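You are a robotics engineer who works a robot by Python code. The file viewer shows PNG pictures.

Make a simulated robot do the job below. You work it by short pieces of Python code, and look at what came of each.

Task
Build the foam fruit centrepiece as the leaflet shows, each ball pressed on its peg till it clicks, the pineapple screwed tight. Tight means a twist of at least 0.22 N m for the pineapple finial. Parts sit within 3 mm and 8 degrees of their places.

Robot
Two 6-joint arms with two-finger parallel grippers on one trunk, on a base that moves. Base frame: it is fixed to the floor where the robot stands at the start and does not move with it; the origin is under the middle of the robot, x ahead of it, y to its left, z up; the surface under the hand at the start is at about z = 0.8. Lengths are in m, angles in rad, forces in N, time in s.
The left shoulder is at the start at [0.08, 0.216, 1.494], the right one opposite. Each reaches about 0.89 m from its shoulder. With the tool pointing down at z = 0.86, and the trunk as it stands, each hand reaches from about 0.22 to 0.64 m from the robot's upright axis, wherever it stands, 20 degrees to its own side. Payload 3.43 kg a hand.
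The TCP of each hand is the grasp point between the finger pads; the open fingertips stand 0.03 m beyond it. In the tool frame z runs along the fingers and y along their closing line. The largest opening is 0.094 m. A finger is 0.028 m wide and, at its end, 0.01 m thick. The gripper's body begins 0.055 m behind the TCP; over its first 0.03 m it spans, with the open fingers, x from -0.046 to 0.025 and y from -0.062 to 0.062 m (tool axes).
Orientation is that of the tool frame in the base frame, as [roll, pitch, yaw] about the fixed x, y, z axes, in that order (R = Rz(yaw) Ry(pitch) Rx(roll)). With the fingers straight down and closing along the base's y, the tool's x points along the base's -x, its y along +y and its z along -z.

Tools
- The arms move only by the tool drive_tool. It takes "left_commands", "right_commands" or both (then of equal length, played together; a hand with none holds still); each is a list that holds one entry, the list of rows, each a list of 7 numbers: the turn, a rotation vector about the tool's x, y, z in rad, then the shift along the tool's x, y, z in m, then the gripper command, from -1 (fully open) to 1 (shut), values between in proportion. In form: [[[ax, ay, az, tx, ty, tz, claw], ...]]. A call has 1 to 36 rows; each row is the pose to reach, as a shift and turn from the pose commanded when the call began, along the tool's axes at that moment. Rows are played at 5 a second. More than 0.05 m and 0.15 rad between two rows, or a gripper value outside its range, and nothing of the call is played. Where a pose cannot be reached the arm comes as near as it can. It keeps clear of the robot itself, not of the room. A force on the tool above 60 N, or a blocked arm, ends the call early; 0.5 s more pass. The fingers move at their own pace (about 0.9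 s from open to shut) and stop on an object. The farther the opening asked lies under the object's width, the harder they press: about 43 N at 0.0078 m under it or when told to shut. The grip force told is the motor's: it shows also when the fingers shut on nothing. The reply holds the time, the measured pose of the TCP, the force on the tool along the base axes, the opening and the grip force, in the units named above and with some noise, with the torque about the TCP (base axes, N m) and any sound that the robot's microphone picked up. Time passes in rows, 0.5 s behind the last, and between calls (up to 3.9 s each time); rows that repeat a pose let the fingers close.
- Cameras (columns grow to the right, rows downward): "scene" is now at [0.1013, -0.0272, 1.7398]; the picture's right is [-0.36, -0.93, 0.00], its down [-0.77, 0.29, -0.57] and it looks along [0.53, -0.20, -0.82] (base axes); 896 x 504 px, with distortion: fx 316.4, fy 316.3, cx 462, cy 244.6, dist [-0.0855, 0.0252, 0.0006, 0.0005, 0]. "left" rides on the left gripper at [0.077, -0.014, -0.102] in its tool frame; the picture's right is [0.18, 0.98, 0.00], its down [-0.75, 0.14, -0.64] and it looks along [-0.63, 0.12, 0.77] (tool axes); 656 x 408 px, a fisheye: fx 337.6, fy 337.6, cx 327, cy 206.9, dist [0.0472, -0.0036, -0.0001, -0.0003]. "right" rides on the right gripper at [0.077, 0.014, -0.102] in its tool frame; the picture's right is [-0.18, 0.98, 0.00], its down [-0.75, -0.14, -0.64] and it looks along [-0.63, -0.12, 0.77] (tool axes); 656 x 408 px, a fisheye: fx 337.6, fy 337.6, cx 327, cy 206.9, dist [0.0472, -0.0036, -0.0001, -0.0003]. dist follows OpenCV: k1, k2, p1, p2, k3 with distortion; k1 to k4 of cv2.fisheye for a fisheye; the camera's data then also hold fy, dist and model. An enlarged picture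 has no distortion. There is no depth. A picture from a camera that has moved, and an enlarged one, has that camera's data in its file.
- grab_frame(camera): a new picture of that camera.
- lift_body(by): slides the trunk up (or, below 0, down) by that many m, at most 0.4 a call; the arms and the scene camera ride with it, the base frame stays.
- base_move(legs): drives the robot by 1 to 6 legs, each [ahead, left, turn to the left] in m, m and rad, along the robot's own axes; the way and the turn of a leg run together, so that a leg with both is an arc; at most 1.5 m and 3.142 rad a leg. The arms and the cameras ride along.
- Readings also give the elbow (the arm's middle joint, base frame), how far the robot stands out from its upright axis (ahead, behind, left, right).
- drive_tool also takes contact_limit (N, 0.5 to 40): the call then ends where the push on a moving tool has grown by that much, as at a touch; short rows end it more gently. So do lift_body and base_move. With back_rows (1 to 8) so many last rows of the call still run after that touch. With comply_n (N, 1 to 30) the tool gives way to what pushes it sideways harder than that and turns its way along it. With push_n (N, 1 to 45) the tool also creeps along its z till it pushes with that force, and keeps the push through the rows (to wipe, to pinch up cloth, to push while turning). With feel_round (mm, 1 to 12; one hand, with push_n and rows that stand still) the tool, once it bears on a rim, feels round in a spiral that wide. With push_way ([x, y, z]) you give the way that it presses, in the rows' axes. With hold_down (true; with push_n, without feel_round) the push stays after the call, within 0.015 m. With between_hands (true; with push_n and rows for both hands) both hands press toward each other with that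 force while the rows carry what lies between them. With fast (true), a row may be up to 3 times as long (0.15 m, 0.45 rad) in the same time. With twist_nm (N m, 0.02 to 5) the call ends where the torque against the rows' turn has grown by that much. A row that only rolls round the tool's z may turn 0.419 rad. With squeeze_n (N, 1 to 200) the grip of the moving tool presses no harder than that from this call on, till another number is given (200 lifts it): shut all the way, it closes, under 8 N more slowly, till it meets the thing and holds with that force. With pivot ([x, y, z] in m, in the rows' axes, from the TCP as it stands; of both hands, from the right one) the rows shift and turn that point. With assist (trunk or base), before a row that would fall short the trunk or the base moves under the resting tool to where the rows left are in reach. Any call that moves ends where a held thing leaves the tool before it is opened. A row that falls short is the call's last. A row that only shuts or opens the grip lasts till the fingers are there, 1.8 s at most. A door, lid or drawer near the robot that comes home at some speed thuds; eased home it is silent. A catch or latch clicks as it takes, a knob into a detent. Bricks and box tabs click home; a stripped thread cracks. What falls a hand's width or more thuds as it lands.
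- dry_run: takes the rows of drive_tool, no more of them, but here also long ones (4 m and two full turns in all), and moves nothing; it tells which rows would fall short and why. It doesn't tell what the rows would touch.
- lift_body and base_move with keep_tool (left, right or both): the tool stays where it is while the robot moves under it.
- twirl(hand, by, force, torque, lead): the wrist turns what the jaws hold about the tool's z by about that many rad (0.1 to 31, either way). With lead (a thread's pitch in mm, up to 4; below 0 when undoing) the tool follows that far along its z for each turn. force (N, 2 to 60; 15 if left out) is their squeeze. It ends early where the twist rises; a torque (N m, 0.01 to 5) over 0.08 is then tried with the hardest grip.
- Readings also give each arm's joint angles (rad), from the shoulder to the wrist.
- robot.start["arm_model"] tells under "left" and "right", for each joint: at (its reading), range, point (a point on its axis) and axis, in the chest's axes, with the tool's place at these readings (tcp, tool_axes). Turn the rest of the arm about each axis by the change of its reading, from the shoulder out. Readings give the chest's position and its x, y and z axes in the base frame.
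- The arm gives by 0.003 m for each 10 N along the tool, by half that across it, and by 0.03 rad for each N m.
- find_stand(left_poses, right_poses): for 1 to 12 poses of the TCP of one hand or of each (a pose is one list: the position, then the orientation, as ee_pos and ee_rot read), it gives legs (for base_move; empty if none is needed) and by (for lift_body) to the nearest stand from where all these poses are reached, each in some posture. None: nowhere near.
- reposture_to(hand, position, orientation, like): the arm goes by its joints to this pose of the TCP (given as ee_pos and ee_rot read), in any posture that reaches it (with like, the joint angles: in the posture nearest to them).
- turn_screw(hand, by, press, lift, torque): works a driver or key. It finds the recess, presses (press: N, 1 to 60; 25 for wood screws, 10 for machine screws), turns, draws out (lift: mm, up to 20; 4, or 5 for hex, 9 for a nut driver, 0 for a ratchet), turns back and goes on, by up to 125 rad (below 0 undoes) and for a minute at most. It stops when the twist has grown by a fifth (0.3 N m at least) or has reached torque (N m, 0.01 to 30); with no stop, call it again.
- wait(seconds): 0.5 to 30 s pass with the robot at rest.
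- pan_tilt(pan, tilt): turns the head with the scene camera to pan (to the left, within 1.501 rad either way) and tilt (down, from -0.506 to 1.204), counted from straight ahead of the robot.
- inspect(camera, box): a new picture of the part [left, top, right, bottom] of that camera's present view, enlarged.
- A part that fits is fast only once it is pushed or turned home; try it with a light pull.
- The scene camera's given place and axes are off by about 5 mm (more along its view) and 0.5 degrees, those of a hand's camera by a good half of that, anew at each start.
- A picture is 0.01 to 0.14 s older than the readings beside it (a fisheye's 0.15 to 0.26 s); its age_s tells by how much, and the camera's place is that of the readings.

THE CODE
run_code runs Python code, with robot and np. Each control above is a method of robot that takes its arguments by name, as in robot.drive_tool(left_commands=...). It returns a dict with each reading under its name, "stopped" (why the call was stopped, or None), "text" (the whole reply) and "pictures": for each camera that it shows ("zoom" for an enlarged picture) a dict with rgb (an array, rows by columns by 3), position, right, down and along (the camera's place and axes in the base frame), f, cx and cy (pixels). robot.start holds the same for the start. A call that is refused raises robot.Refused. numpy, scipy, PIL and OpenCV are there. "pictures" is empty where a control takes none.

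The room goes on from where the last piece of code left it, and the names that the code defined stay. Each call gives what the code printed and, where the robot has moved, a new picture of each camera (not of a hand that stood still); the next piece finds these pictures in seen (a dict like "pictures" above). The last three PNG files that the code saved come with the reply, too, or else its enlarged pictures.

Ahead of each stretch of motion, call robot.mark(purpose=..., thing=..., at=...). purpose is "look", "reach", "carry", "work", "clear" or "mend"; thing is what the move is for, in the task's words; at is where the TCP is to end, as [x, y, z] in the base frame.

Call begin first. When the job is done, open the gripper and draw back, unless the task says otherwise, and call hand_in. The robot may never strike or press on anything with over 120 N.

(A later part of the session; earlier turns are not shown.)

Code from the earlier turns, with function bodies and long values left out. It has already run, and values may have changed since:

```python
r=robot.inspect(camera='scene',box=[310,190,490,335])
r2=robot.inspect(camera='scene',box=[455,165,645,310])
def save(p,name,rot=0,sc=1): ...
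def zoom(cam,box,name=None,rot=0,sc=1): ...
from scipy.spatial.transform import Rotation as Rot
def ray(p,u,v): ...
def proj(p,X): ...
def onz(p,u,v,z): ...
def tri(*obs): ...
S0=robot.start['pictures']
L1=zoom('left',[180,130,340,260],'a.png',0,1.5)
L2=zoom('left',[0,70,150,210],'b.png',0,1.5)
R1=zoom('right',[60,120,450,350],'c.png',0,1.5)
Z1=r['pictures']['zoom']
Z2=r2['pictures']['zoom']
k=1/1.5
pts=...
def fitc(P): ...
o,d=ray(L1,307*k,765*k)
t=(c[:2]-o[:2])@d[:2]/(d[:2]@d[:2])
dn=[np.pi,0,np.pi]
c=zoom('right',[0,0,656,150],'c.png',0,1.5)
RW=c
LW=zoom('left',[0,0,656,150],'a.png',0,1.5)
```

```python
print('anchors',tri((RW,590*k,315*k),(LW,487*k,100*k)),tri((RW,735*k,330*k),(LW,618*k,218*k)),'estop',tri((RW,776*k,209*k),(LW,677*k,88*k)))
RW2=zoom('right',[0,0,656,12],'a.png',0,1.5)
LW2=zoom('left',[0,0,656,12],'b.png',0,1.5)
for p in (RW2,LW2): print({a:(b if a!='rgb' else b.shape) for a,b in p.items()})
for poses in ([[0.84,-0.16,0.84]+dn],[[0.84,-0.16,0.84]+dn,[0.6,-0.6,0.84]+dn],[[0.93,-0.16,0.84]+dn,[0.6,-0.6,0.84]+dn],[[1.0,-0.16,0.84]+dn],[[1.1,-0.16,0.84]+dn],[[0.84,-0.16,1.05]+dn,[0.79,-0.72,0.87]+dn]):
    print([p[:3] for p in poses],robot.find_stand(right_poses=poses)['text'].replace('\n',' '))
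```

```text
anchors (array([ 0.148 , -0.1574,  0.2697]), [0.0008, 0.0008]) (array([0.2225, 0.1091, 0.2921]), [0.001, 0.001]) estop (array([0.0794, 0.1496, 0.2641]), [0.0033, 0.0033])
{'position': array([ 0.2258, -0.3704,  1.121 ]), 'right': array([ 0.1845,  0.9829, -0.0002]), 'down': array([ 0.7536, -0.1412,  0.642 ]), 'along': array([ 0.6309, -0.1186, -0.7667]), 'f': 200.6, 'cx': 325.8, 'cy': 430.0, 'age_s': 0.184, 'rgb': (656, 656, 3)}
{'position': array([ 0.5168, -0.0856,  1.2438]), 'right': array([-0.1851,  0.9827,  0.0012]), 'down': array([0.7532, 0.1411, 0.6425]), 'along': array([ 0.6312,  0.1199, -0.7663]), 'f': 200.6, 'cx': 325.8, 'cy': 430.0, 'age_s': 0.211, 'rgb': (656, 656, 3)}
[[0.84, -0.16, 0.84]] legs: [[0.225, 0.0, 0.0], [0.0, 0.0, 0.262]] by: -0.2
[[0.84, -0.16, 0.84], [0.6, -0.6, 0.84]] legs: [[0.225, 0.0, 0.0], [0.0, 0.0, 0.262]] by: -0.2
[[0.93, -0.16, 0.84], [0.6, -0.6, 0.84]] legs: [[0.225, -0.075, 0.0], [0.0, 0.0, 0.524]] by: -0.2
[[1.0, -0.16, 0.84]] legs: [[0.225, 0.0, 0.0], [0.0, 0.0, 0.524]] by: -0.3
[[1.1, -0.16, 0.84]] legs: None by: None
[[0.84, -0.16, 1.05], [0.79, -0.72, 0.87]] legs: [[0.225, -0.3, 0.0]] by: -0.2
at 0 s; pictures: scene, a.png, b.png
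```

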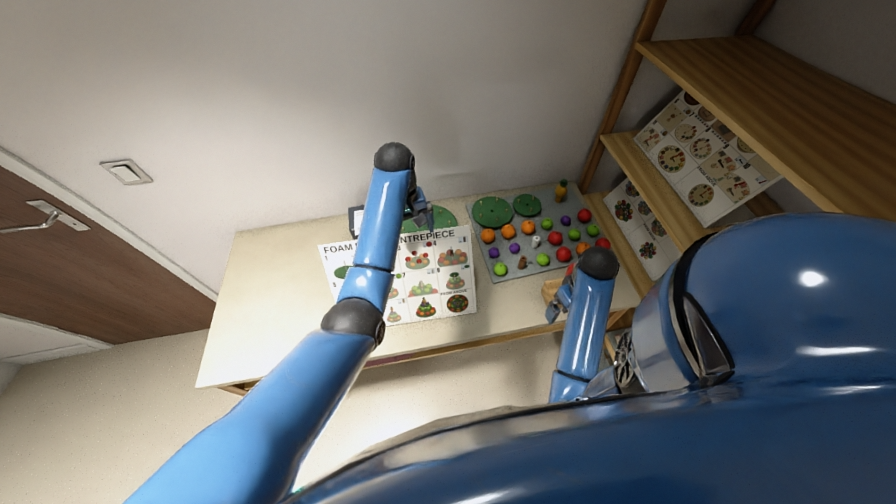

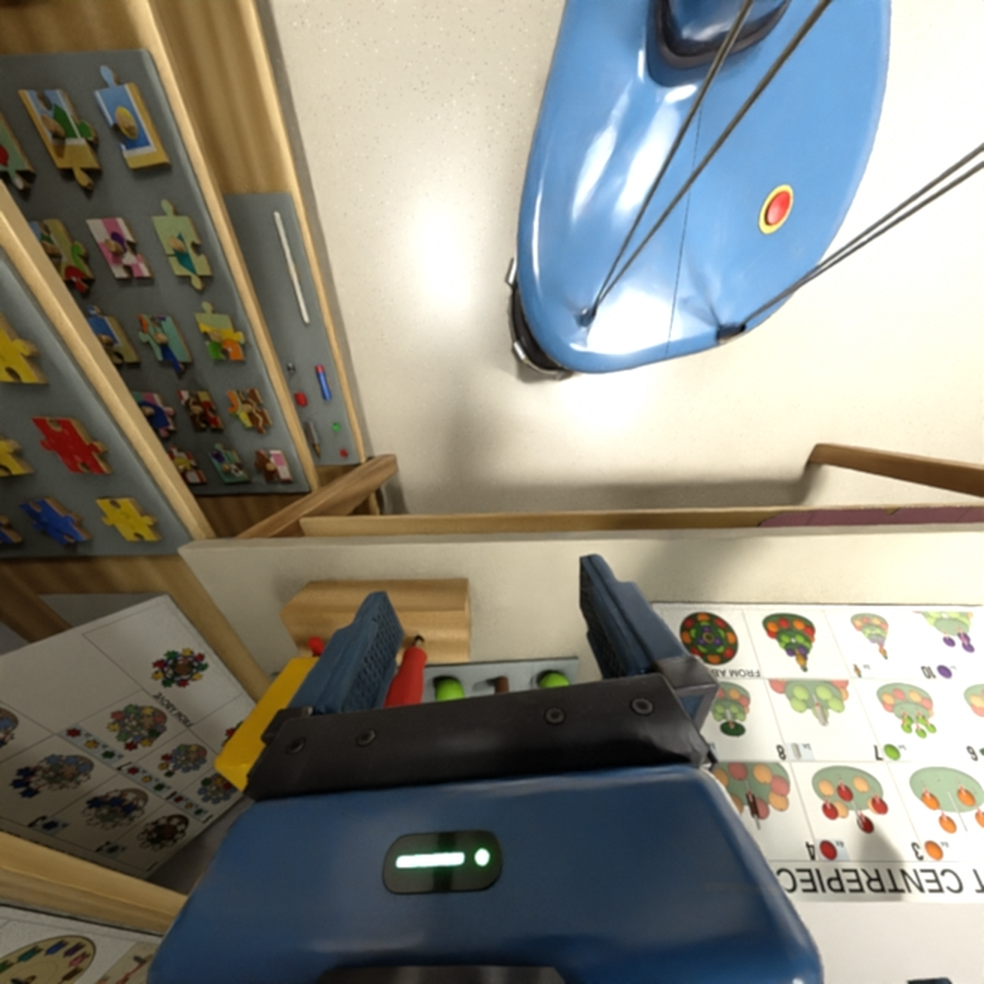

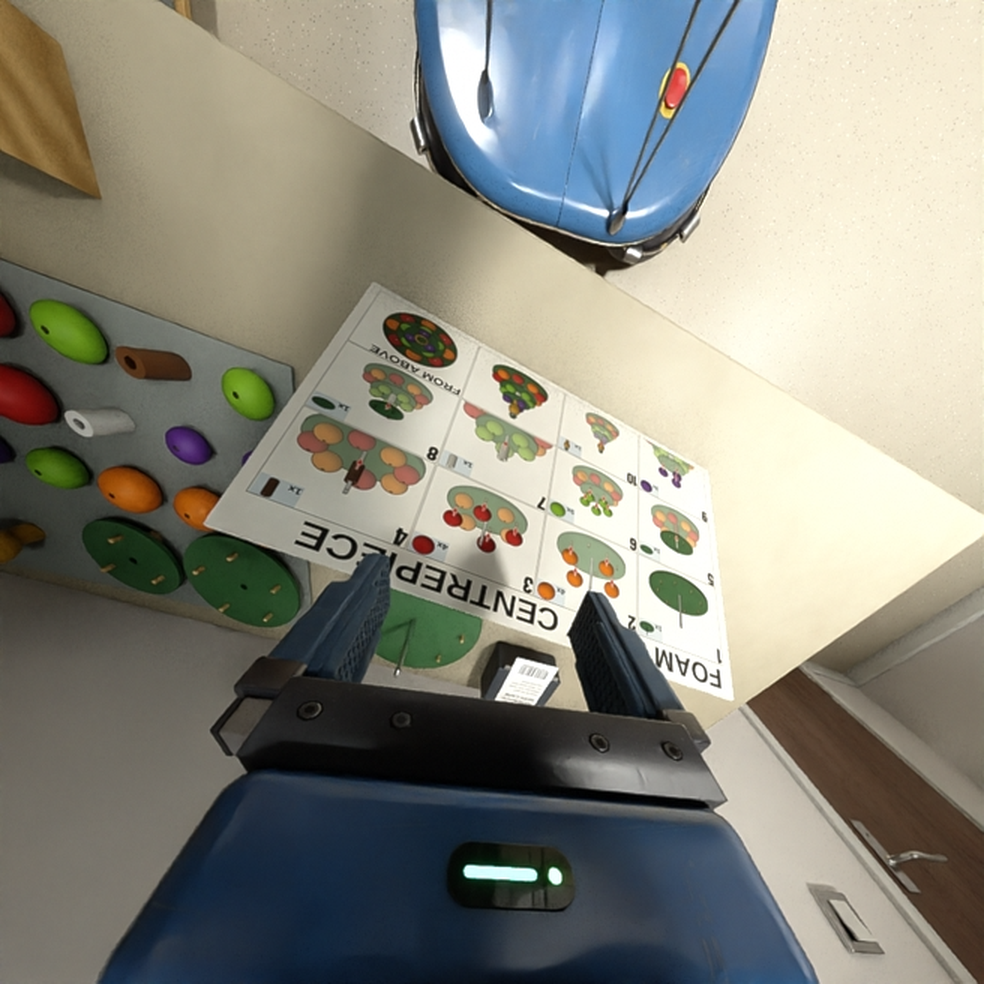

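```python
TH=np.radians(-9.4)
RT=Rot.from_euler('z',TH).as_matrix()
def T(p): return RT.T@np.array(p,float)   # base->table
def B(p): return RT@np.array(p,float)
def vline(p,u,v,xy):
    o,d=ray(p,u,v);t=(np.array(xy[:2])-o[:2])@d[:2]/(d[:2]@d[:2]);return o+t*d
h=onz(R1,552*k,397*k,0.88);print('red hole',T(h),'top',T(vline(Z2,520,348,h)))
print('block top',T(onz(R1,237*k,340*k,0.88)),T(onz(R1,667*k,335*k,0.88)),T(onz(R1,667*k,450*k,0.88)))
print('block h', T(vline(R1,667*k,335*k,onz(R1,663*k,261*k,0.8))))
for z in (0.95,1.0,1.03): print('yellow top corner',z,T(onz(R1,90*k,685*k,z)),T(onz(R1,160*k,735*k,z)),'red button',T(onz(R1,318*k,400*k,z-0.1)))
print('printer',T(onz(L1,975*k,540*k,0.8)),T(onz(L1,855*k,770*k,0.8)))
print('shelf posts',T(onz(Z2,560,105,0.8)),T(onz(Z2,810,405,0.8)),T(onz(Z2,765,470,0.8)))
balls={'o1':(228,247,.025),'o2':(297,233,.025),'o3':(365,219,.025),'g4':(431,207,.021),'p3':(495,196,.018),'r4':(560,178,.026),'p1':(248,305,.018),'p2':(319,289,.018),'r1':(458,256,.026),'g3':(524,244,.021),'g5':(590,229,.021),'g1':(270,361,.021),'g2':(415,328,.021),'r2':(487,310,.026),'o4':(555,295,.025),'r3':(624,280,.026)}
P={}
for n,(u,v,rr) in balls.items():
    P[n]=onz(Z2,u,v,0.805+rr);print(n,T(P[n]))
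print('brown',T(onz(Z2,341,353,0.805)),T(vline(Z2,349,324,onz(Z2,341,353,0.805))))
print('white',T(onz(Z2,387,283,0.805)),T(vline(Z2,394,256,onz(Z2,387,283,0.805))))
print('pine',T(onz(Z2,467,128,0.805)),T(vline(Z2,488,62,onz(Z2,467,128,0.805))))
for p_ in (onz(L1,736*k,506*k,0.812),onz(L1,585*k,634*k,0.812)):
    d=T(p_)-T([0.8413,-0.1574,0.812]);print('peg',T(p_),np.hypot(*d[:2]),np.degrees(np.arctan2(d[1],d[0])))
a=zoom('scene',[545,172,585,208],'a.png')
b=zoom('scene',[440,287,476,319],'b.png')
c=zoom('right',[505,165,580,235],'c.png',2,1.4)
```

```text
red hole [ 0.4747 -0.4043  0.88  ] top [ 0.4806 -0.3986  0.9994]
block top [ 0.441  -0.5324  0.88  ] [ 0.4424 -0.3502  0.88  ] [ 0.5086 -0.3543  0.88  ]
block h [ 0.4503 -0.3513  0.868 ]
yellow top corner 0.95 [ 0.595  -0.6403  0.95  ] [ 0.6482 -0.6345  0.95  ] red button [ 0.4979 -0.5335  0.85  ]
yellow top corner 1.0 [ 0.5038 -0.5491  1.    ] [ 0.5415 -0.545   1.    ] red button [ 0.4583 -0.4957  0.9   ]
yellow top corner 1.03 [ 0.4491 -0.4944  1.03  ] [ 0.4775 -0.4914  1.03  ] red button [ 0.4346 -0.473   0.93  ]
printer [0.8567 0.1434 0.8   ] [0.9606 0.1418 0.8   ]
shelf posts [ 0.8931 -0.6858  0.8   ] [ 0.4634 -0.7581  0.8   ] [ 0.4086 -0.678   0.8   ]
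o1 [ 0.7448 -0.2342  0.83  ]
o2 [ 0.7482 -0.3109  0.83  ]
o3 [ 0.7519 -0.388   0.83  ]
g4 [ 0.7563 -0.4654  0.826 ]
p3 [ 0.7592 -0.5415  0.823 ]
r4 [ 0.7634 -0.6172  0.831 ]
p1 [ 0.6738 -0.238   0.823 ]
p2 [ 0.6785 -0.3152  0.823 ]
r1 [ 0.6848 -0.4677  0.831 ]
g3 [ 0.689  -0.5448  0.826 ]
g5 [ 0.6938 -0.6223  0.826 ]
g1 [ 0.6036 -0.2417  0.826 ]
g2 [ 0.6117 -0.3951  0.826 ]
r2 [ 0.615  -0.4719  0.831 ]
o4 [ 0.619  -0.5477  0.83  ]
r3 [ 0.6218 -0.6247  0.831 ]
brown [ 0.6098 -0.3201  0.805 ] [ 0.6102 -0.3196  0.8596]
white [ 0.6829 -0.3941  0.805 ] [ 0.6839 -0.3925  0.8528]
pine [ 0.8758 -0.5592  0.805 ] [ 0.8776 -0.5566  0.9095]
peg [0.8593 0.0714 0.812 ] 0.0893230028205944 87.72782305129508
peg [0.9214 0.043  0.812 ] 0.0895974528049959 42.83214463342931
at 0 s; pictures: a.png, b.png, c.png
```

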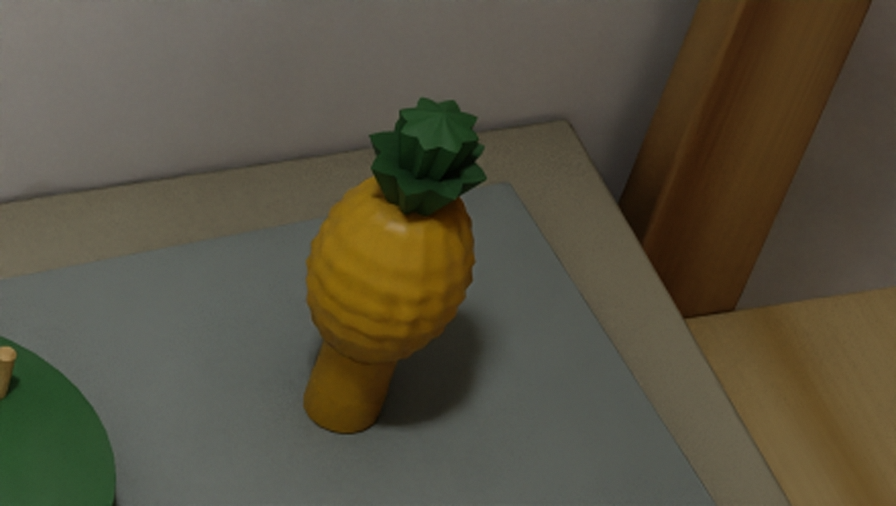

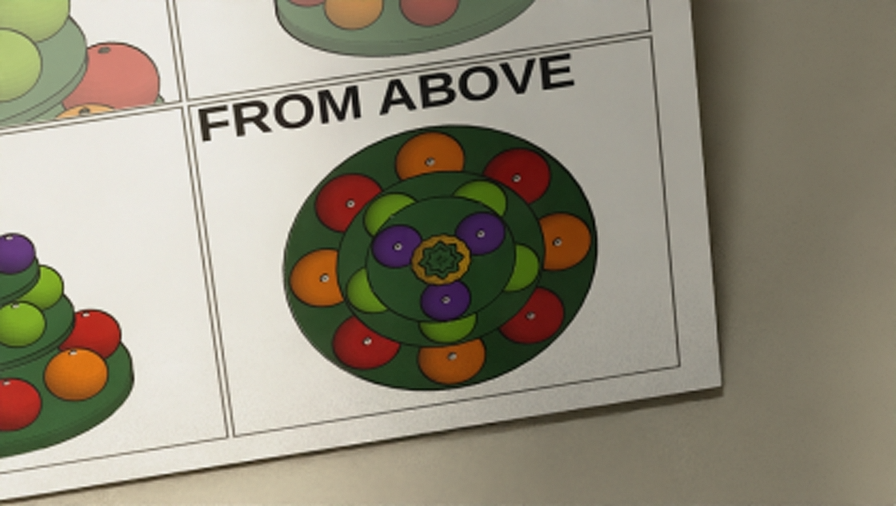

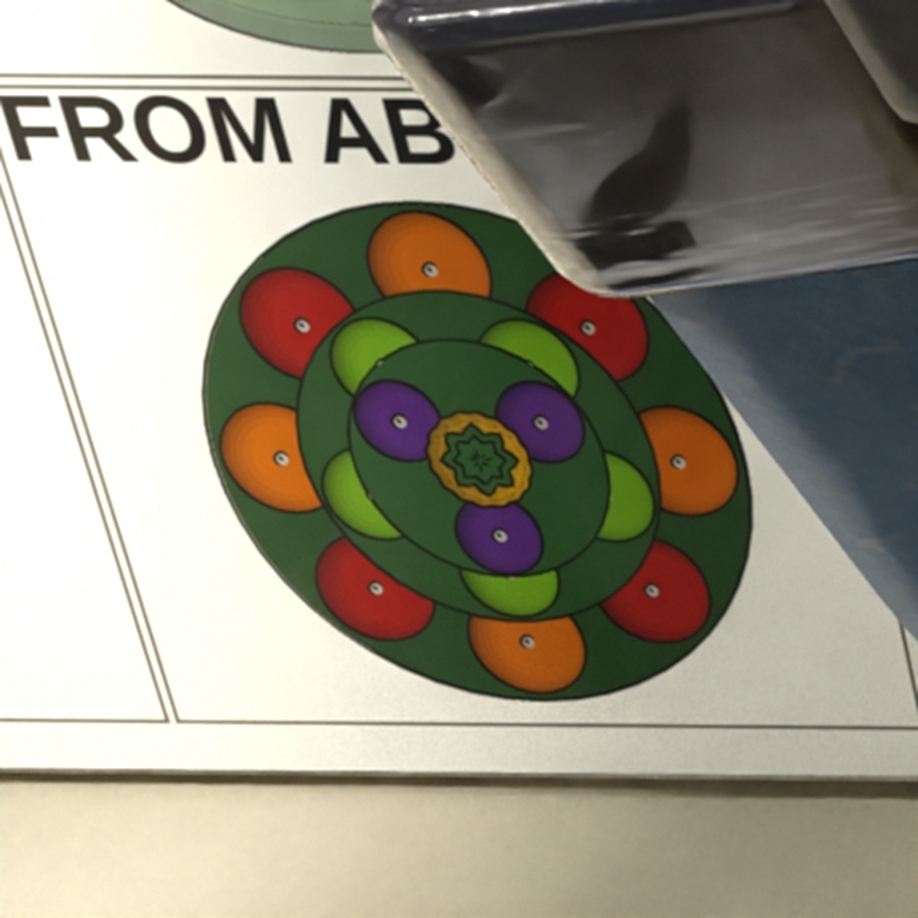

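```python
AM=robot.start['arm_model']
def fk(side,q,chest_p,chest_R,full=False):
    m=AM[side];R=np.eye(3);t=np.zeros(3);pts=[];axs=[]
    for i in range(7):
        a=np.array(m['axis'][i]);p=np.array(m['point'][i])
        pts.append(R@p+t);axs.append(R@a)
        if np.linalg.norm(a)<0.5: continue
        Ri=Rot.from_rotvec(a/np.linalg.norm(a)*(q[i]-m['at'][i])).as_matrix()
        t=R@(p-Ri@p)+t;R=R@Ri
    tcp=chest_R@(R@np.array(m['tcp'])+t)+chest_p
    Rt=chest_R@R@np.array(m['tool_axes']).T
    if full: return tcp,Rt,np.array([chest_R@p+chest_p for p in pts]),np.array([chest_R@a for a in axs])
    return tcp,Rt
L_U,L_F,O_U,O_F=0.3638,0.3197,0.102,-0.116
def Rz(a): c,s=np.cos(a),np.sin(a);return np.array([[c,-s,0],[s,c,0],[0,0,1.]])
def Ry(a): c,s=np.cos(a),np.sin(a);return np.array([[c,0,s],[0,1,0],[-s,0,c]])
def Rx(a): c,s=np.cos(a),np.sin(a);return np.array([[1,0,0],[0,c,-s],[0,s,c]])
DOWN=np.diag([-1.,1,-1])
def wrap(a): return (a+np.pi)%(2*np.pi)-np.pi
def ik(side,p,R,stand):
    # stand=(x,y,heading,H) in the same frame as p,R
    x,y,psi,H=stand;sg=1 if side=='left' else -1
    Rc=Rz(psi);S=np.array([x,y,H])+Rc@np.array([0.0797,sg*0.2156,0])
    W=p-0.205*R[:,2];d=Rc.T@(W-S);az=np.arctan2(d[1],d[0]);rr=np.hypot(d[0],d[1]);D=np.hypot(rr,d[2])
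    if D>L_U+L_F-1e-4: return None
    bend=np.arccos(np.clip((D*D-L_U**2-L_F**2)/(2*L_U*L_F),-1,1))
    au=np.arctan2(rr,-d[2])-np.arctan2(L_F*np.sin(bend),L_U+L_F*np.cos(bend))
    q2=au-O_U;q4=au+bend-O_F-q2
    Ra=Rc@Rz(az)
    dirv=lambda a:Ra@np.array([np.sin(a),0,-np.cos(a)])
    E=S+L_U*dirv(au)
    M=(Ra@Ry(-(q2+q4))).T@R@DOWN.T   # = Rz(q5) Ry(-q6) Rz(q7')
    b=np.arccos(np.clip(M[2,2],-1,1));a5=np.arctan2(M[1,2],M[0,2]);a7=np.arctan2(M[2,1],-M[2,0])
    q=np.array([sg*az,q2,0,q4,a5,-b,a7])
    return dict(q=q,S=S,E=E,W=W,D=D,U1=S+0.362*dirv(q2),F0=W-0.3175*dirv(q2+q4))
st=robot.start
for s in ('left','right'):
    o=ik(s,np.array(st[s+'_ee_pos']),Rot.from_euler('xyz',st[s+'_ee_rot']).as_matrix(),(0,0,0,1.494));print(o['q'],st[s+'_joint angles'],o['E'],st[s+'_elbow'])
Rt=Rz(0.4)@Ry(-0.4)@Rz(0.5)@DOWN;p=np.array([0.6,-0.3,1.0]);o=ik('right',p,Rt,(0,0,0,1.494));print(o['q'],fk('right',o['q'],np.array([0,0,1.494]),np.eye(3)),Rt)
```

```text
[-0.5045  0.7839  0.      1.1657 -0.     -1.9507  0.5051] [-0.504, 0.782, 0.0, 1.175, 0.0, -1.955, 0.506] [0.3263 0.0794 1.2638] [0.3282, 0.0786, 1.2634]
[ 0.6492 -0.1691  0.      2.1555 -0.0012 -1.986   0.6481] [0.653, -0.169, 0.0, 2.157, 0.0, -1.988, -0.653] [ 0.0603 -0.2009  1.131 ] [0.0615, -0.2015, 1.1328]
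[ 0.253   0.3023  0.      1.4763 -0.2404 -1.4579  1.1414] (array([ 0.5759, -0.3938,  0.9997]), array([[-0.1214,  0.9631,  0.2404],
       [ 0.9319,  0.194 , -0.3065],
       [-0.3419,  0.1868, -0.921 ]])) [[-0.5578 -0.7485  0.3587]
 [-0.7563  0.6363  0.1516]
 [-0.3417 -0.1867 -0.9211]]
at 0 s; pictures: none, as the robot has not moved
```

```python
_ik=ik
def ik(side,p,R,stand):
    o=_ik(side,np.array(p,float),R,stand)
    if o is not None and side=='right': o['q'][4]*=-1;o['q'][6]*=-1
    return o
o=ik('right',p,Rt,(0,0,0,1.494));print(fk('right',o['q'],np.array([0,0,1.494]),np.eye(3)))
C0=np.array([0.8557,-0.018])
def sd_box(X,lo,hi):
    c=(np.array(lo)+hi)/2;h=(np.array(hi)-lo)/2;q=np.abs(X-c)-h
    return np.linalg.norm(np.maximum(q,0),axis=1)+np.minimum(q.max(1),0)
LA=np.array([0.479,0,0.8]);LB=np.array([0.640,0,1.065]);LD=(LB-LA)/np.linalg.norm(LB-LA);LN=np.array([LD[2],0,-LD[0]])
def sd_leaf(X):
    Y=np.stack([(X-LA)@LD,X[:,1],(X-LA)@LN],1)
    return sd_box(Y,[0,-0.142,0],[np.linalg.norm(LB-LA),0.275,0.006])
def obst(X):
    return {'leaf':sd_leaf(X),'red':sd_box(X,[0.455,-0.42,0.8],[0.50,-0.38,1.01]),'yel':sd_box(X,[0.44,-0.545,0.8],[0.52,-0.47,1.04]),
      'block':sd_box(X,[0.44,-0.545,0.8],[0.515,-0.35,0.88]),'wall':1.0-X[:,0],'shelf':X[:,1]+0.675,'printer':sd_box(X,[0.85,0.14,0.8],[0.97,0.26,0.89]),
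      'table':sd_box(X,[0.408,-0.675,0.7],[1.0,0.7,0.8])}
def seg(a,b,n): return a+(b-a)*np.linspace(0,1,n)[:,None]
HB=np.array([[x,y,-0.06] for x in(-0.046,-0.01,0.025) for y in(-0.062,-0.03,0,0.03,0.062)]+[[x,y,z] for x in(-0.046,0.03) for y in(-0.062,0,0.062) for z in(-0.085,-0.12)])
def body(o,p,R,side='right'):
    cam=np.array([0.077,0.014 if side=='right' else -0.014,-0.102])
    X=np.vstack([seg(o['S'],o['U1'],8),o['E'][None],seg(o['F0'],o['W'],12),seg(o['W'],p-0.10*R[:,2],4),HB@R.T+p,(R@cam+p)[None],(R@(cam+[0.012,0,-0.018])+p)[None]])
    rad=np.r_[[0.06]*8,0.06,np.linspace(0.05,0.042,12),[0.045]*4,[0.003]*len(HB),0.025,0.025]
    return X,rad
def clear(side,p,R,stand,rod=True,det=False):
    o=ik(side,p,R,stand)
    if o is None: return (-1,'reach') if det else -1
    X,rad=body(o,np.array(p),R,side);ob=obst(X)
    d={n:(v-rad).min() for n,v in ob.items()}
    if rod: d['rod']=(sd_box(X,[C0[0]-.004,C0[1]-.004,0.8],[C0[0]+.004,C0[1]+.004,0.95])-rad).min()+0.02
    d['wall']+=0.015
    q=o['q'];d['ext']=(0.683-o['D'])*2+0.005;d['q6']=(2.0+q[5])*0.3;d['sing']=(-q[5]-0.2)*0.3;d['q4']=(2.56-q[3])*0.3;d['q2']=(q[1]+1.15)*0.3;d['q1']=(1.86-abs(q[0]))*0.3;d['q7']=(3.0-abs(q[6]))*0.3
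    n=min(d,key=d.get)
    return (round(d[n],3),n) if det else d[n]
def ori(yaw,tilt=0.): return Rz(yaw)@Ry(-tilt)@DOWN
def tcp_for(c,R,g=0.016): return np.array(c)-g*R[:,2]
pegA=[np.radians(-2.2+45*i) for i in range(8)]
peg0=[np.array([C0[0]+0.0895*np.cos(a),C0[1]+0.0895*np.sin(a),0.836]) for a in pegA]
import itertools,time
yaws=np.radians(np.arange(-60,121,15))
def best(c,stand,tilt,rod=True):
    v=[(clear('right',tcp_for(c,ori(y,tilt)),ori(y,tilt),stand,rod),y) for y in yaws]
    return max(v)
t0=time.time();res=[]
for u0,v0,psi,H in itertools.product([0.27,0.32],[-0.3,-0.2,-0.1,0],[0,0.3,0.6,0.9],[1.3,1.37,1.44,1.5]):
    st_=(u0,v0,psi,H)
    sc=[max(best(c,st_,t)[0] for t in (0,0.35)) for c in [peg0[0],peg0[1],peg0[2],peg0[3],peg0[4]]]
    sc+=[max(best(T(P[n]),st_,t)[0] for t in (0,0.35)) for n in ('g1','g2','o4','r3','r4')]
    sc+=[best([0.876,-0.559,0.87],st_,0)[0]]
    res.append((min(sc),st_,np.round(sc,3)))
res.sort(key=lambda x:-x[0]);print(time.time()-t0)
for x in res[:15]: print(x)
```

```text
(array([ 0.6002, -0.3   ,  0.9997]), array([[-0.5577, -0.7485,  0.3588],
       [-0.7564,  0.6363,  0.1516],
       [-0.3417, -0.1868, -0.921 ]]))
20.649574518203735
(np.float64(-0.004670144576346014), (0.32, -0.2, 0.6, 1.5), array([ 0.021,  0.027,  0.02 ,  0.018,  0.013,  0.044,  0.036,  0.016, -0.005,  0.009,  0.051]))
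(np.float64(-0.011121092158142734), (0.32, -0.2, 0.6, 1.44), array([ 0.021,  0.024,  0.019, -0.005,  0.013,  0.021,  0.024,  0.005, -0.011, -0.   ,  0.045]))
(np.float64(-0.014106169809988446), (0.32, -0.1, 0.3, 1.5), array([ 0.021,  0.026,  0.018,  0.009, -0.013,  0.063,  0.035,  0.009, -0.014,  0.009,  0.051]))
(np.float64(-0.02224963484925116), (0.32, -0.1, 0.6, 1.3), array([ 0.003, -0.012, -0.022, -0.007,  0.001,  0.013,  0.017, -0.007, -0.015,  0.009, -0.003]))
(np.float64(-0.024200663839381208), (0.32, -0.2, 0.6, 1.37), array([ 0.021,  0.023,  0.013,  0.012,  0.017,  0.003,  0.012, -0.012, -0.024, -0.011,  0.019]))
(np.float64(-0.024296624511010473), (0.32, -0.1, 0.6, 1.5), array([ 0.013,  0.039,  0.022, -0.017, -0.024,  0.066,  0.039,  0.009, -0.015,  0.009,  0.051]))
(np.float64(-0.025056548952127843), (0.32, -0.1, 0.6, 1.37), array([-0.004, -0.022, -0.025, -0.025, -0.012,  0.053,  0.039,  0.009, -0.015,  0.009,  0.051]))
(np.float64(-0.028116012765703136), (0.27, -0.1, 0.6, 1.5), array([ 0.021,  0.026,  0.025, -0.009, -0.028,  0.066,  0.039,  0.016, -0.009,  0.009,  0.031]))
(np.float64(-0.028537491077707658), (0.32, -0.3, 0.6, 1.44), array([ 0.021,  0.007,  0.027,  0.021,  0.032, -0.024, -0.006, -0.017, -0.029, -0.019, -0.009]))
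(np.float64(-0.02868462865745812), (0.27, -0.2, 0.6, 1.44), array([ 0.019,  0.026,  0.019, -0.01 , -0.001,  0.02 ,  0.017, -0.008, -0.029, -0.007,  0.048]))
(np.float64(-0.0287988411466618), (0.32, -0.2, 0.6, 1.3), array([ 0.021,  0.026,  0.022,  0.027,  0.023, -0.006,  0.002, -0.017, -0.022, -0.022, -0.029]))
(np.float64(-0.031444715639245224), (0.27, -0.1, 0.3, 1.44), array([ 0.012,  0.014,  0.019, -0.025, -0.024,  0.053,  0.017, -0.014, -0.031, -0.004,  0.051]))
(np.float64(-0.0357439894794608), (0.32, -0.1, 0.6, 1.44), array([-0.001, -0.005, -0.033, -0.036, -0.021,  0.066,  0.039,  0.009, -0.015,  0.009,  0.051]))
(np.float64(-0.03625847595403943), (0.27, -0.1, 0.6, 1.3), array([-0.009, -0.03 , -0.036, -0.025, -0.011,  0.023,  0.017, -0.018, -0.029, -0.   ,  0.018]))
(np.float64(-0.037756877020851086), (0.27, -0.3, 0.9, 1.44), array([ 0.021,  0.026,  0.019,  0.008,  0.019,  0.002,  0.008, -0.003, -0.038, -0.008,  0.028]))
at 0 s; pictures: none, as the robot has not moved
```

```python
def pose_of(rd,side): return np.array(rd[side+'_ee_pos'],float),Rot.from_euler('xyz',rd[side+'_ee_rot']).as_matrix()
CMD={s:pose_of(robot.start,s) for s in('left','right')}
def row(side,p,R,claw,base=None):
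    p0,R0=base or CMD[side]
    return [float(x) for x in np.r_[Rot.from_matrix(R0.T@R).as_rotvec(),R0.T@(np.array(p)-p0),claw]]
def dry(side,poses):
    return robot.dry_run(**{side+'_commands':[[row(side,p,R,-1) for p,R in poses]]})
for p in ([0.30,-0.216,0.85],[0.22,-0.216,0.85],[0.15,-0.216,0.85],[0.2,-0.36,0.85],[0.12,-0.40,0.85],[0.08,-0.5,0.85],[0.3,0,0.85],[0.2,0,0.85],[0.1,0,0.85],[0.3,0,1.2],[0.25,0,1.0]):
    az=np.arctan2(p[1]+0.216,p[0]-0.08)
    o=ik('right',p,ori(az),(0,0,0,1.494));d=dry('right',[(p,ori(az))])
    print(p,'E',o['E'] if o else None,o['q'] if o else None,'\n   ',d['text'].replace('\n',' | '))
print(d.keys())
for i in range(3):
    g=robot.grab_frame(camera='right');print(g['pictures']['right']['position'],g['pictures']['right']['along'],list(g.keys()))
```

```text
[0.3, -0.216, 0.85] E [-0.0079 -0.2154  1.1409] [ 0.0018 -0.3453  0.      1.76   -0.     -1.4147 -0.0018] 
    every row is in reach
[0.22, -0.216, 0.85] E [-0.0795 -0.2151  1.1669] [ 0.0029 -0.5549  0.      1.8842 -0.     -1.3293 -0.0029] 
    right hand would fall short: row 1 (row 1: the arm would meet the robot's body; short by 0.201 m and 0.0 rad; another posture of the arm reaches the last pose; with assist the robot looks for a place from which the rows are in reach)
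[0.15, -0.216, 0.85] E [-0.1348 -0.2144  1.2002] [ 0.0057 -0.7327  0.      1.9481 -0.     -1.2154 -0.0057] 
    right hand would fall short: row 1 (row 1: the arm would meet the robot's body; short by 0.245 m and 0.0 rad; another posture of the arm reaches the last pose; with assist the robot looks for a place from which the rows are in reach)
[0.2, -0.36, 0.85] E [ 0.0045 -0.1254  1.1497] [ 0.8762 -0.4306  0.      1.8168 -0.     -1.3862 -0.0001] 
    right hand would fall short: row 1 (row 1: the arm would meet the robot's body; short by 0.153 m and 0.663 rad; no clear posture reaches the last pose from here; it does with the base 0.0 m ahead and 0.1 to the left; it does with the tool turned by [-0.332, 0.401, 0.0] rad about the base axes; with assist the robot looks for a place from which the rows are in reach)
[0.12, -0.4, 0.85] E [ 0.0548 -0.1016  1.1494] [ 1.3556 -0.4285  0.      1.8155 -0.     -1.387   0.0011] 
    right hand would fall short: row 1 (row 1: the arm would meet the robot's body; short by 0.209 m and 1.134 rad; no clear posture reaches the last pose from here; it does with the base 0.0 m ahead and 0.1 to the left; it does with the tool turned by [0.279, 0.436, 0.0] rad about the base axes; with assist the robot looks for a place from which the rows are in reach)
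[0.08, -0.5, 0.85] E [ 0.0797 -0.1895  1.1311] [ 1.5697 -0.1738  0.      1.6201 -0.     -1.4463  0.0011] 
    right hand would fall short: row 1 (row 1: the arm would meet the robot's body; short by 0.248 m and 1.274 rad; another posture of the arm reaches the last pose; with assist the robot looks for a place from which the rows are in reach)
[0.3, 0, 0.85] E [ 0.0779 -0.2173  1.1302] [-0.7746 -0.1088  0.      1.5581 -0.     -1.4493 -0.0016] 
    every row is in reach
[0.2, 0, 0.85] E [ 0.0493 -0.2702  1.1356] [-1.0618 -0.2746  0.      1.7065 -0.     -1.4319 -0.0018] 
    every row is in reach
[0.1, 0, 0.85] E [ 0.0712 -0.3063  1.1418] [-1.4769 -0.3552  0.      1.7671 -0.     -1.4118 -0.0015] 
    right hand would fall short: row 1 (row 1: the arm would meet the robot's body; short by 0.421 m and 1.326 rad; no clear posture reaches the last pose from here; it does with the base -0.071 m ahead and 0.071 to the left; with assist the robot looks for a place from which the rows are in reach)
[0.3, 0, 1.2] E [ 0.1628 -0.1342  1.1493] [-0.7746  0.2235  0.      2.3902 -0.     -2.6138 -0.0016] 
    right hand would fall short: row 1 (row 1: joint 5 at its end (1 is at the shoulder); short by 0.402 m and 0.733 rad; no clear posture reaches the last pose from here; with assist the robot looks for a place from which the rows are in reach)
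[0.25, 0, 1.0] E [ 0.0571 -0.2443  1.132 ] [-0.9023 -0.2025  0.      2.1196 -0.     -1.917  -0.0018] 
    every row is in reach
dict_keys(['stopped', 'text', 'every row is in reach', 'pictures'])
[ 0.2258 -0.3704  1.121 ] [ 0.6309 -0.1186 -0.7667] ['stopped', 'text', 'taken', 'pictures']
[ 0.2258 -0.3704  1.121 ] [ 0.6309 -0.1186 -0.7667] ['stopped', 'text', 'taken', 'pictures']
[ 0.2258 -0.3704  1.121 ] [ 0.6309 -0.1186 -0.7667] ['stopped', 'text', 'taken', 'pictures']
at 0 s; pictures: scene
```

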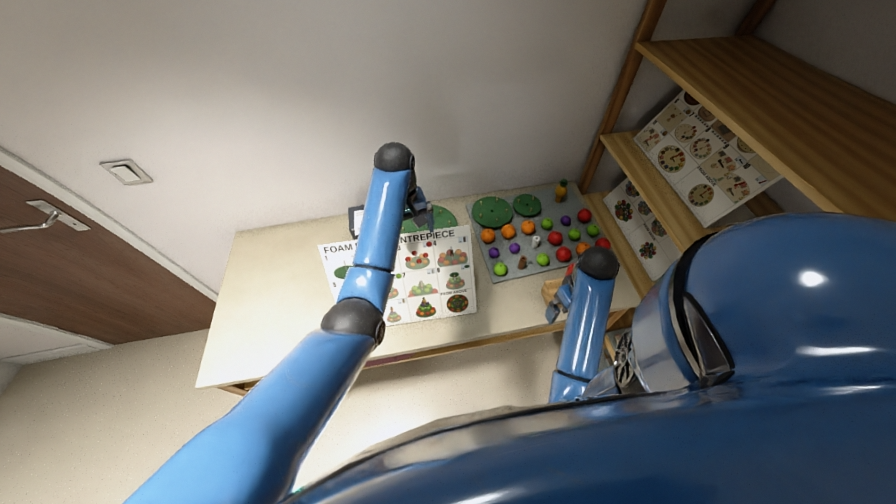

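```python
import re
def first_short(side,poses):
    d=dry(side,poses)
    if 'every row is in reach' in d['text']: return None,''
    m=re.search(r'\(row (\d+): ([^;]*);',d['text']);return int(m.group(1))-1,m.group(2)
t0=time.time()
lim={}
for dz in (-0.66,-0.58):
  for azd in (-90,-75,-60,-45,-30,-15,0,20,45):
    az=np.radians(azd);rs=np.arange(0.42,0.05,-0.02)
    poses=[([0.08+0.42*np.cos(az/2),-0.216+0.42*np.sin(az/2),1.494+dz],ori(az/2))]+[([0.08+r_*np.cos(az),-0.216+r_*np.sin(az),1.494+dz],ori(az)) for r_ in rs]
    i,why=first_short('right',poses)
    if i is None or i<2: print(dz,azd,i,why);continue
    o=ik('right',*poses[i-1],(0,0,0,1.494));lim[dz,azd]=rs[i-2]
    print(dz,azd,'last ok r',round(rs[i-2],2),why,'U1',o['U1'],'q2',round(o['q'][1],2))
print(time.time()-t0)
for z in (0.6+0.15,0.85,0.95,1.05):
    xs=np.arange(0.36,0.0,-0.02)
    poses=[([x,0,z],ori(0)) for x in xs]
    i,why=first_short('right',poses);print(z,None if i is None else xs[i],why)
```

```text
-0.66 -90 last ok r 0.26 the arm would meet the robot's body U1 [ 0.0796 -0.1343  1.1412] q2 -0.23
-0.66 -75 last ok r 0.26 the arm would meet the robot's body U1 [ 0.0586 -0.1372  1.1412] q2 -0.23
-0.66 -60 last ok r 0.28 the arm would meet the robot's body U1 [ 0.0486 -0.1618  1.1374] q2 -0.17
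-0.66 -45 last ok r 0.26 the arm would meet the robot's body U1 [ 0.0223 -0.1582  1.1412] q2 -0.23
-0.66 -30 last ok r 0.24 the arm would meet the robot's body U1 [-0.0067 -0.1656  1.146 ] q2 -0.28
-0.66 -15 last ok r 0.12 the arm would meet the robot's body U1 [-0.1143 -0.1631  1.1929] q2 -0.59
-0.66 0 None 
-0.66 20 None 
-0.66 45 None 
-0.58 -90 last ok r 0.28 the arm would meet the robot's body U1 [ 0.0796 -0.1403  1.1399] q2 -0.21
-0.58 -75 last ok r 0.28 the arm would meet the robot's body U1 [ 0.0602 -0.143   1.1399] q2 -0.21
-0.58 -60 last ok r 0.28 the arm would meet the robot's body U1 [ 0.0421 -0.1505  1.1399] q2 -0.21
-0.58 -45 last ok r 0.28 the arm would meet the robot's body U1 [ 0.0266 -0.1624  1.1399] q2 -0.21
-0.58 -30 last ok r 0.26 the arm would meet the robot's body U1 [-0.0022 -0.1682  1.1446] q2 -0.26
-0.58 -15 last ok r 0.16 the arm would meet the robot's body U1 [-0.1015 -0.1667  1.1844] q2 -0.54
-0.58 0 None 
-0.58 20 None 
-0.58 45 None 
4.9947123527526855
0.75 0.17999999999999983 the arm would meet the robot's body
0.85 0.17999999999999983 the arm would meet the robot's body
0.95 0.17999999999999983 the arm would meet the robot's body
1.05 0.36 joint 5 at its end (1 is at the shoulder)
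at 0 s; pictures: scene
```

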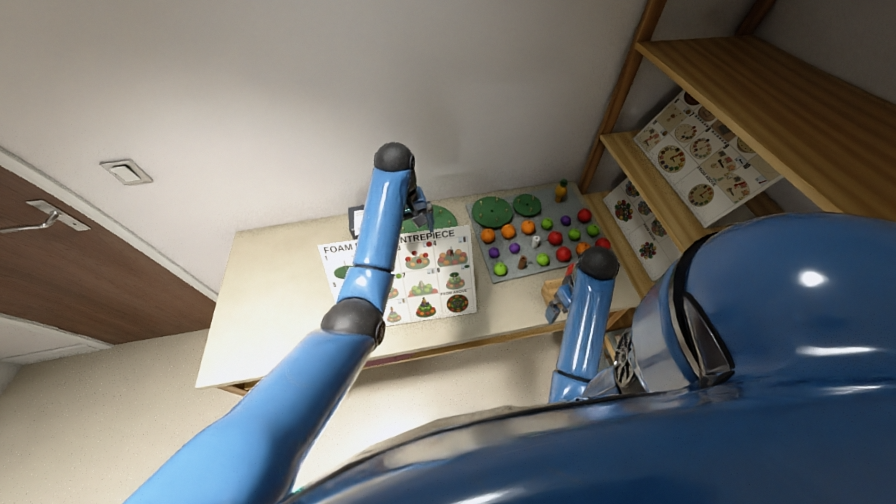

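```python
for z in (0.66,0.75,0.85):
  for y in (-0.16,-0.12,-0.08,-0.04,0.0,0.05,0.12):
    xs=np.arange(0.30,-0.1,-0.02)
    poses=[([x,y,z],ori(0)) for x in xs]
    if ik('right',*poses[0],(0,0,0,1.494)) is None: 
        poses=[pp for pp in poses if ik('right',*pp,(0,0,0,1.494)) is not None];xs=[pp[0][0] for pp in poses]
    if not poses: continue
    i,why=first_short('right',poses)
    if i is not None:
        o=ik('right',*poses[i],(0,0,0,1.494))
        print(z,y,round(xs[i],2),why,'q1',round(o['q'][0],2),'U1',o['U1'])
    else: print(z,y,None)
```

```text
0.66 -0.16 0.1 the arm would meet the robot's body q1 -1.22 U1 [ 0.0344 -0.3398  1.157 ]
0.66 -0.12 0.18 the arm would meet the robot's body q1 -0.76 U1 [ 0.0266 -0.2663  1.1395]
0.66 -0.08 0.18 the arm would meet the robot's body q1 -0.93 U1 [ 0.0521 -0.2529  1.135 ]
0.66 -0.04 0.18 the arm would meet the robot's body q1 -1.05 U1 [ 0.0737 -0.2261  1.1322]
0.66 0.0 0.2 the arm would meet the robot's body q1 -1.06 U1 [ 0.1027 -0.1745  1.1351]
0.66 0.05 0.1 the arm would meet the robot's body q1 -1.49 U1 [ 0.0869 -0.1208  1.1447]
0.75 -0.16 0.1 the arm would meet the robot's body q1 -1.22 U1 [ 0.0097 -0.4074  1.1951]
0.75 -0.12 0.18 the arm would meet the robot's body q1 -0.76 U1 [-0.0284 -0.3186  1.1642]
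0.75 -0.08 0.18 the arm would meet the robot's body q1 -0.93 U1 [ 0.005  -0.3166  1.1545]
0.75 -0.04 0.18 the arm would meet the robot's body q1 -1.05 U1 [ 0.0314 -0.3002  1.1453]
0.75 0.0 0.18 the arm would meet the robot's body q1 -1.14 U1 [ 0.0521 -0.2748  1.1379]
0.75 0.05 0.24 the arm would meet the robot's body q1 -1.03 U1 [ 0.0836 -0.2091  1.1321]
0.75 0.12 0.28 the arm would meet the robot's body q1 -1.03 U1 [ 0.1366 -0.1203  1.1494]
0.85 -0.16 0.1 the arm would meet the robot's body q1 -1.22 U1 [-0.0058 -0.4499  1.2316]
0.85 -0.12 0.18 the arm would meet the robot's body q1 -0.76 U1 [-0.0594 -0.3481  1.1872]
0.85 -0.08 0.18 the arm would meet the robot's body q1 -0.93 U1 [-0.0199 -0.3503  1.1731]
0.85 -0.04 0.18 the arm would meet the robot's body q1 -1.05 U1 [ 0.0109 -0.336   1.1596]
0.85 0.0 0.18 the arm would meet the robot's body q1 -1.14 U1 [ 0.0347 -0.3122  1.148 ]
0.85 0.05 0.22 the arm would meet the robot's body q1 -1.08 U1 [ 0.0577 -0.2572  1.1351]
0.85 0.12 0.28 the arm would meet the robot's body q1 -1.03 U1 [ 0.1032 -0.1763  1.1349]
at 0 s; pictures: scene
```

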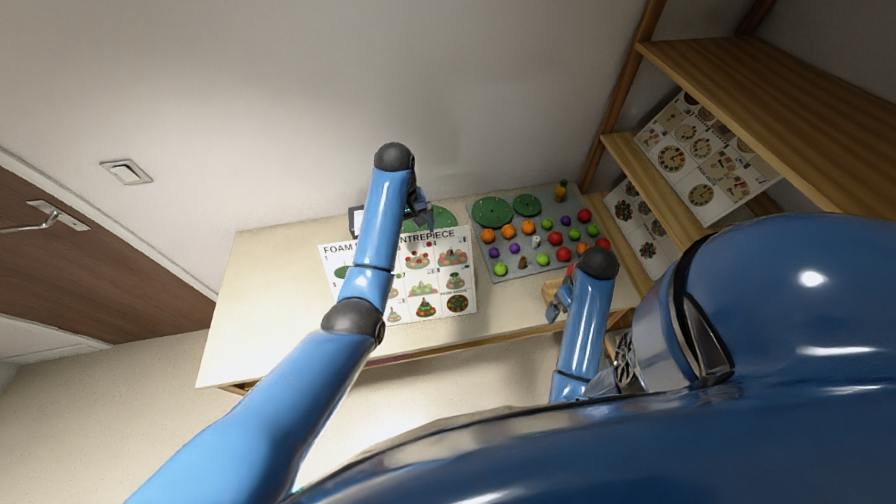

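```python
def obst(X):
    return {'leaf':sd_leaf(X),'red':sd_box(X,[0.46,-0.418,0.8],[0.493,-0.385,1.005]),'yel':sd_box(X,[0.455,-0.51,0.8],[0.50,-0.465,1.03]),
      'block':sd_box(X,[0.44,-0.545,0.8],[0.515,-0.35,0.88]),'wall':1.0-X[:,0],'shelf':X[:,1]+0.675,'printer':sd_box(X,[0.85,0.14,0.8],[0.97,0.26,0.89]),
      'table':sd_box(X,[0.408,-0.675,0.7],[1.0,0.7,0.8])}
def clear(side,p,R,stand,rod=True,det=False):
    o=ik(side,p,R,stand)
    if o is None: return (-1,'reach') if det else -1
    X,rad=body(o,np.array(p),R,side);ob=obst(X)
    d={n:(v-rad).min() for n,v in ob.items()}
    if rod: d['rod']=(sd_box(X,[C0[0]-.004,C0[1]-.004,0.8],[C0[0]+.004,C0[1]+.004,0.95])-rad).min()+0.015
    d['wall']+=0.01;d['shelf']+=0.01;d['table']+=0.03
    e=Rz(stand[2]).T@(o['U1']-np.array([stand[0],stand[1],0]))
    d['self']=np.hypot(max(e[0]-0.02,0),e[1])-0.16+0.02
    q=o['q'];d['ext']=(0.683-o['D'])*2+0.005;d['q6']=(2.0+q[5])*0.3;d['sing']=(-q[5]-0.2)*0.3;d['q4']=(2.56-q[3])*0.3;d['q2']=(q[1]+1.15)*0.3;d['q1']=(1.86-abs(q[0]))*0.3;d['q7']=(3.0-abs(q[6]))*0.3
    n=min(d,key=d.get)
    return (round(float(d[n]),3),n) if det else d[n]
yaws=np.radians(np.arange(-90,121,15))
def best(c,stand,tilt,rod=True,g=0.018):
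    v=[(clear('right',tcp_for(c,ori(y,tilt),g),ori(y,tilt),stand,rod),y) for y in yaws]
    return max(v)
tilts=np.radians([0,12,24,36])
def evalstand(st_):
    A=np.array([[best(c,st_,t)[0] for t in tilts] for c in peg0])
    Bm=np.array([[best(T(P[n]),st_,t,False)[0] for t in tilts] for n in ('g1','g2','o4','r2','r3','r4')])
    pine=best([0.876,-0.559,0.87],st_,0)[0]
    return A,Bm,pine
t0=time.time();res=[]
for v0,psi,H in itertools.product([-0.25,-0.18,-0.11],[0.15,0.35,0.55,0.75],[1.36,1.43,1.5]):
    u0=0.385-0.08*np.cos(psi)-0.1*np.sin(psi)
    st_=(round(u0,3),v0,psi,H)
    A,Bm,pine=evalstand(st_)
    sc=np.r_[A.max(1),Bm.max(1),pine]
    res.append((round(sc.min(),3),st_,np.round(sc,3)))
res.sort(key=lambda x:-x[0]);print(time.time()-t0)
for x in res[:15]: print(x[0],np.array(x[1]),x[2])
```

```text
13.683775424957275
0.016 [ 0.258 -0.18   0.75   1.5  ] [0.019 0.018 0.027 0.028 0.016 0.054 0.074 0.041 0.035 0.029 0.022 0.031 0.028 0.065 0.069]
0.007 [ 0.265 -0.18   0.55   1.5  ] [0.02  0.007 0.017 0.025 0.025 0.065 0.091 0.041 0.053 0.035 0.017 0.025 0.015 0.054 0.069]
0.006 [ 0.276 -0.11   0.35   1.5  ] [0.02  0.006 0.01  0.019 0.015 0.052 0.075 0.041 0.053 0.035 0.027 0.028 0.017 0.065 0.038]
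0.002 [ 0.265 -0.11   0.55   1.5  ] [0.012 0.015 0.022 0.017 0.002 0.04  0.062 0.038 0.032 0.033 0.034 0.035 0.029 0.073 0.037]
-0.006 [ 0.258 -0.18   0.75   1.43 ] [ 0.014  0.024  0.017 -0.006  0.022  0.057  0.068  0.041  0.035  0.005  0.003  0.003 -0.004  0.023  0.069]
-0.012 [ 0.258 -0.11   0.75   1.5  ] [ 0.018  0.027  0.03   0.015 -0.012  0.024  0.044  0.033  0.007  0.032  0.032  0.021  0.016  0.073  0.021]
-0.013 [ 0.258 -0.25   0.75   1.5  ] [ 0.019 -0.013  0.02   0.026  0.032  0.065  0.093  0.041  0.045  0.027  0.004  0.021  0.013  0.046  0.069]
-0.013 [ 0.265 -0.11   0.55   1.36 ] [ 0.012 -0.003 -0.013 -0.012  0.013  0.044  0.057  0.041  0.023 -0.008 -0.001 -0.001 -0.006  0.029  0.049]
-0.016 [ 0.258 -0.25   0.75   1.43 ] [ 0.02   0.021  0.019  0.01   0.028  0.041  0.06   0.039  0.014 -0.003 -0.011 -0.016 -0.016 -0.004  0.042]
-0.016 [ 0.258 -0.18   0.75   1.36 ] [ 0.014  0.014 -0.005  0.007  0.029  0.044  0.06   0.041  0.035 -0.016 -0.011 -0.013 -0.008  0.018  0.037]
-0.017 [ 0.265 -0.18   0.55   1.43 ] [ 0.018  0.024  0.019  0.002  0.031  0.045  0.067  0.041  0.037  0.024 -0.013 -0.01  -0.017  0.007  0.056]
-0.017 [ 0.276 -0.11   0.35   1.43 ] [ 0.012  0.021  0.023 -0.013  0.016  0.054  0.071  0.041  0.053  0.035 -0.006 -0.003 -0.017  0.019  0.069]
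-0.019 [ 0.276 -0.18   0.35   1.43 ] [ 0.017  0.015  0.018  0.007  0.032  0.045  0.068  0.041  0.021  0.01  -0.017 -0.004 -0.019 -0.004  0.04 ]
-0.021 [ 0.291 -0.11   0.15   1.43 ] [ 0.012  0.014  0.016  0.013  0.02   0.06   0.068  0.041  0.052  0.035 -0.012  0.018 -0.021  0.015  0.069]
-0.023 [ 0.265 -0.11   0.55   1.43 ] [ 0.008  0.028  0.017 -0.023  0.005  0.043  0.056  0.038  0.027  0.008  0.004  0.007 -0.002  0.036  0.069]
at 0 s; pictures: none, as the robot has not moved
```

```python
tilts=np.radians([0,8,16,24,32,40])
yaws=np.radians(np.arange(-90,121,10))
t0=time.time();res=[]
for v0,psi in itertools.product([-0.2,-0.175,-0.15,-0.125],[0.5,0.6,0.7,0.8,0.9]):
    u0=0.385-0.08*np.cos(psi)-0.1*np.sin(psi)
    st_=(round(u0,3),v0,psi,1.494)
    A,Bm,pine=evalstand(st_)
    sc=np.r_[A.max(1),Bm.max(1),pine]
    res.append((round(sc.min(),3),st_,np.round(sc,3)))
res.sort(key=lambda x:-x[0]);print(time.time()-t0)
for x in res[:8]: print(x[0],np.array(x[1]),x[2])
st_=res[0][1]
for n,c in [(f'peg{i}',peg0[i]) for i in range(8)]+[(n,T(P[n])) for n in P]:
    out=[]
    for t in tilts:
        s,y=best(c,st_,t,n[:3]=='peg');R_=ori(y,t);out.append('%3d:%6.3f %-5s'%((round(np.degrees(y)),)+clear('right',tcp_for(c,R_,0.018),R_,st_,n[:3]=='peg',True)))
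    print('%-5s'%n,' | '.join(out))
```

```text
21.844273328781128
0.018 [ 0.258 -0.2    0.8    1.494] [0.023 0.025 0.035 0.018 0.026 0.066 0.083 0.045 0.038 0.03  0.02  0.032 0.02  0.058 0.069]
0.018 [ 0.259 -0.175  0.7    1.494] [0.023 0.022 0.031 0.018 0.023 0.063 0.082 0.045 0.039 0.029 0.026 0.03  0.025 0.059 0.069]
0.018 [ 0.263 -0.15   0.6    1.494] [0.021 0.021 0.027 0.018 0.02  0.06  0.079 0.045 0.039 0.028 0.028 0.029 0.023 0.061 0.069]
0.017 [ 0.258 -0.175  0.8    1.494] [0.019 0.027 0.026 0.021 0.017 0.055 0.073 0.044 0.035 0.032 0.018 0.025 0.019 0.068 0.069]
0.016 [ 0.263 -0.175  0.6    1.494] [0.023 0.016 0.028 0.023 0.029 0.071 0.083 0.045 0.044 0.034 0.02  0.026 0.018 0.052 0.069]
0.016 [ 0.267 -0.15   0.5    1.494] [0.023 0.016 0.028 0.023 0.025 0.067 0.083 0.045 0.051 0.034 0.018 0.026 0.017 0.054 0.069]
0.016 [ 0.267 -0.125  0.5    1.494] [0.019 0.021 0.023 0.018 0.016 0.056 0.076 0.044 0.035 0.029 0.027 0.029 0.022 0.063 0.058]
0.015 [ 0.259 -0.2    0.7    1.494] [0.023 0.015 0.027 0.024 0.031 0.073 0.083 0.045 0.04  0.029 0.021 0.024 0.02  0.05  0.069]
peg0  120:-1.000 reach |  20: 0.008 wall  | -20: 0.017 ext   |  30: 0.017 leaf  |  50: 0.016 wall  |  50: 0.023 rod  
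peg1  120:-1.000 reach | 120:-1.000 reach |  20: 0.025 rod   |  10: 0.021 rod   |  80: 0.018 rod   |  80: 0.015 rod  
peg2  120:-1.000 reach |  60: 0.035 printer | -10: 0.021 printer | -20: 0.018 leaf  | -20: 0.003 leaf  | 100:-0.013 rod  
peg3  120: 0.002 leaf  | -90: 0.017 leaf  | -80: 0.018 ext   | -60: 0.012 leaf  | 110:-0.003 leaf  | 110: 0.001 rod  
peg4  120:-0.026 leaf  | -90:-0.021 leaf  | -90:-0.014 leaf  | 120:-0.002 leaf  | 110: 0.013 leaf  | 110: 0.026 leaf 
peg5  120:-0.011 leaf  | 120: 0.005 leaf  | 110: 0.020 leaf  | 110: 0.036 leaf  | 100: 0.051 leaf  | 100: 0.066 leaf 
peg6  120: 0.020 leaf  | 120: 0.035 leaf  | 120: 0.050 leaf  | 110: 0.063 leaf  | 100: 0.075 leaf  |  90: 0.083 table
peg7    0: 0.039 rod   | -10: 0.030 rod   |  40: 0.032 leaf  |  50: 0.033 rod   |  60: 0.038 wall  |  50: 0.045 rod  
o1    120: 0.040 self  | -90: 0.045 leaf  | 120: 0.052 self  | 120: 0.067 self  | 120: 0.075 red   | 120: 0.077 table
o2    120: 0.026 self  | 120: 0.040 self  | 120: 0.059 self  | 120: 0.068 red   | 120: 0.071 red   | 110: 0.069 red  
o3    120: 0.037 self  | 120: 0.060 self  | 120: 0.063 red   | 120: 0.067 red   | 110: 0.069 red   | 100: 0.070 red  
g4    120: 0.057 red   | 120: 0.060 red   | 120: 0.067 red   | 120: 0.069 shelf | 120: 0.059 shelf | -90: 0.049 self 
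p3     50: 0.059 red   | -90: 0.057 red   | -90: 0.056 red   | -90: 0.056 red   | -90: 0.057 red   | -90: 0.058 red  
r4    -90: 0.019 shelf | -90: 0.030 shelf | -90: 0.042 shelf | -90: 0.054 shelf | -90: 0.058 red   | -90: 0.056 red  
p1    120: 0.011 self  | -90: 0.028 leaf  | -20: 0.016 leaf  | -10: 0.029 self  |   0: 0.028 self  | 120: 0.045 self 
p2    120:-0.025 self  | -90:-0.013 self  | -90: 0.004 self  | -90: 0.023 self  | 120: 0.047 self  | 120: 0.048 q6   
r1    120: 0.017 self  | 120: 0.045 self  | 120: 0.047 red   | 110: 0.047 red   | 110: 0.048 shelf | 110: 0.038 shelf
g3     60: 0.042 red   | -90: 0.042 red   | -90: 0.033 self  | -90: 0.018 self  | -90: 0.008 self  | -90: 0.004 self 
g5    -90: 0.014 shelf | -90: 0.025 shelf | -90: 0.037 shelf | -90: 0.039 red   | -90: 0.037 red   | -90: 0.034 red  
g1    120:-0.003 self  | -20: 0.021 self  |   0: 0.033 self  |  10: 0.038 leaf  |  10: 0.036 red   |   0: 0.023 red  
g2    120:-0.072 self  | 120:-0.045 self  | 120:-0.018 self  | 120: 0.010 self  | 120: 0.030 red   | 110: 0.025 red  
r2    120:-0.013 self  | 110: 0.011 self  | 110: 0.032 red   | 110: 0.025 q1    | 110: 0.019 q1    | 110: 0.014 q1   
o4    110: 0.007 q1    | -90: 0.020 self  | -60: 0.002 self  | -60:-0.010 self  | -60:-0.019 self  | -60:-0.023 self 
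r3     40:-0.023 q1    | -90:-0.012 q1    | -90: 0.002 q1    | -90: 0.017 q1    | -90: 0.020 red   | -90: 0.009 self
at 0 s; pictures: none, as the robot has not moved
```

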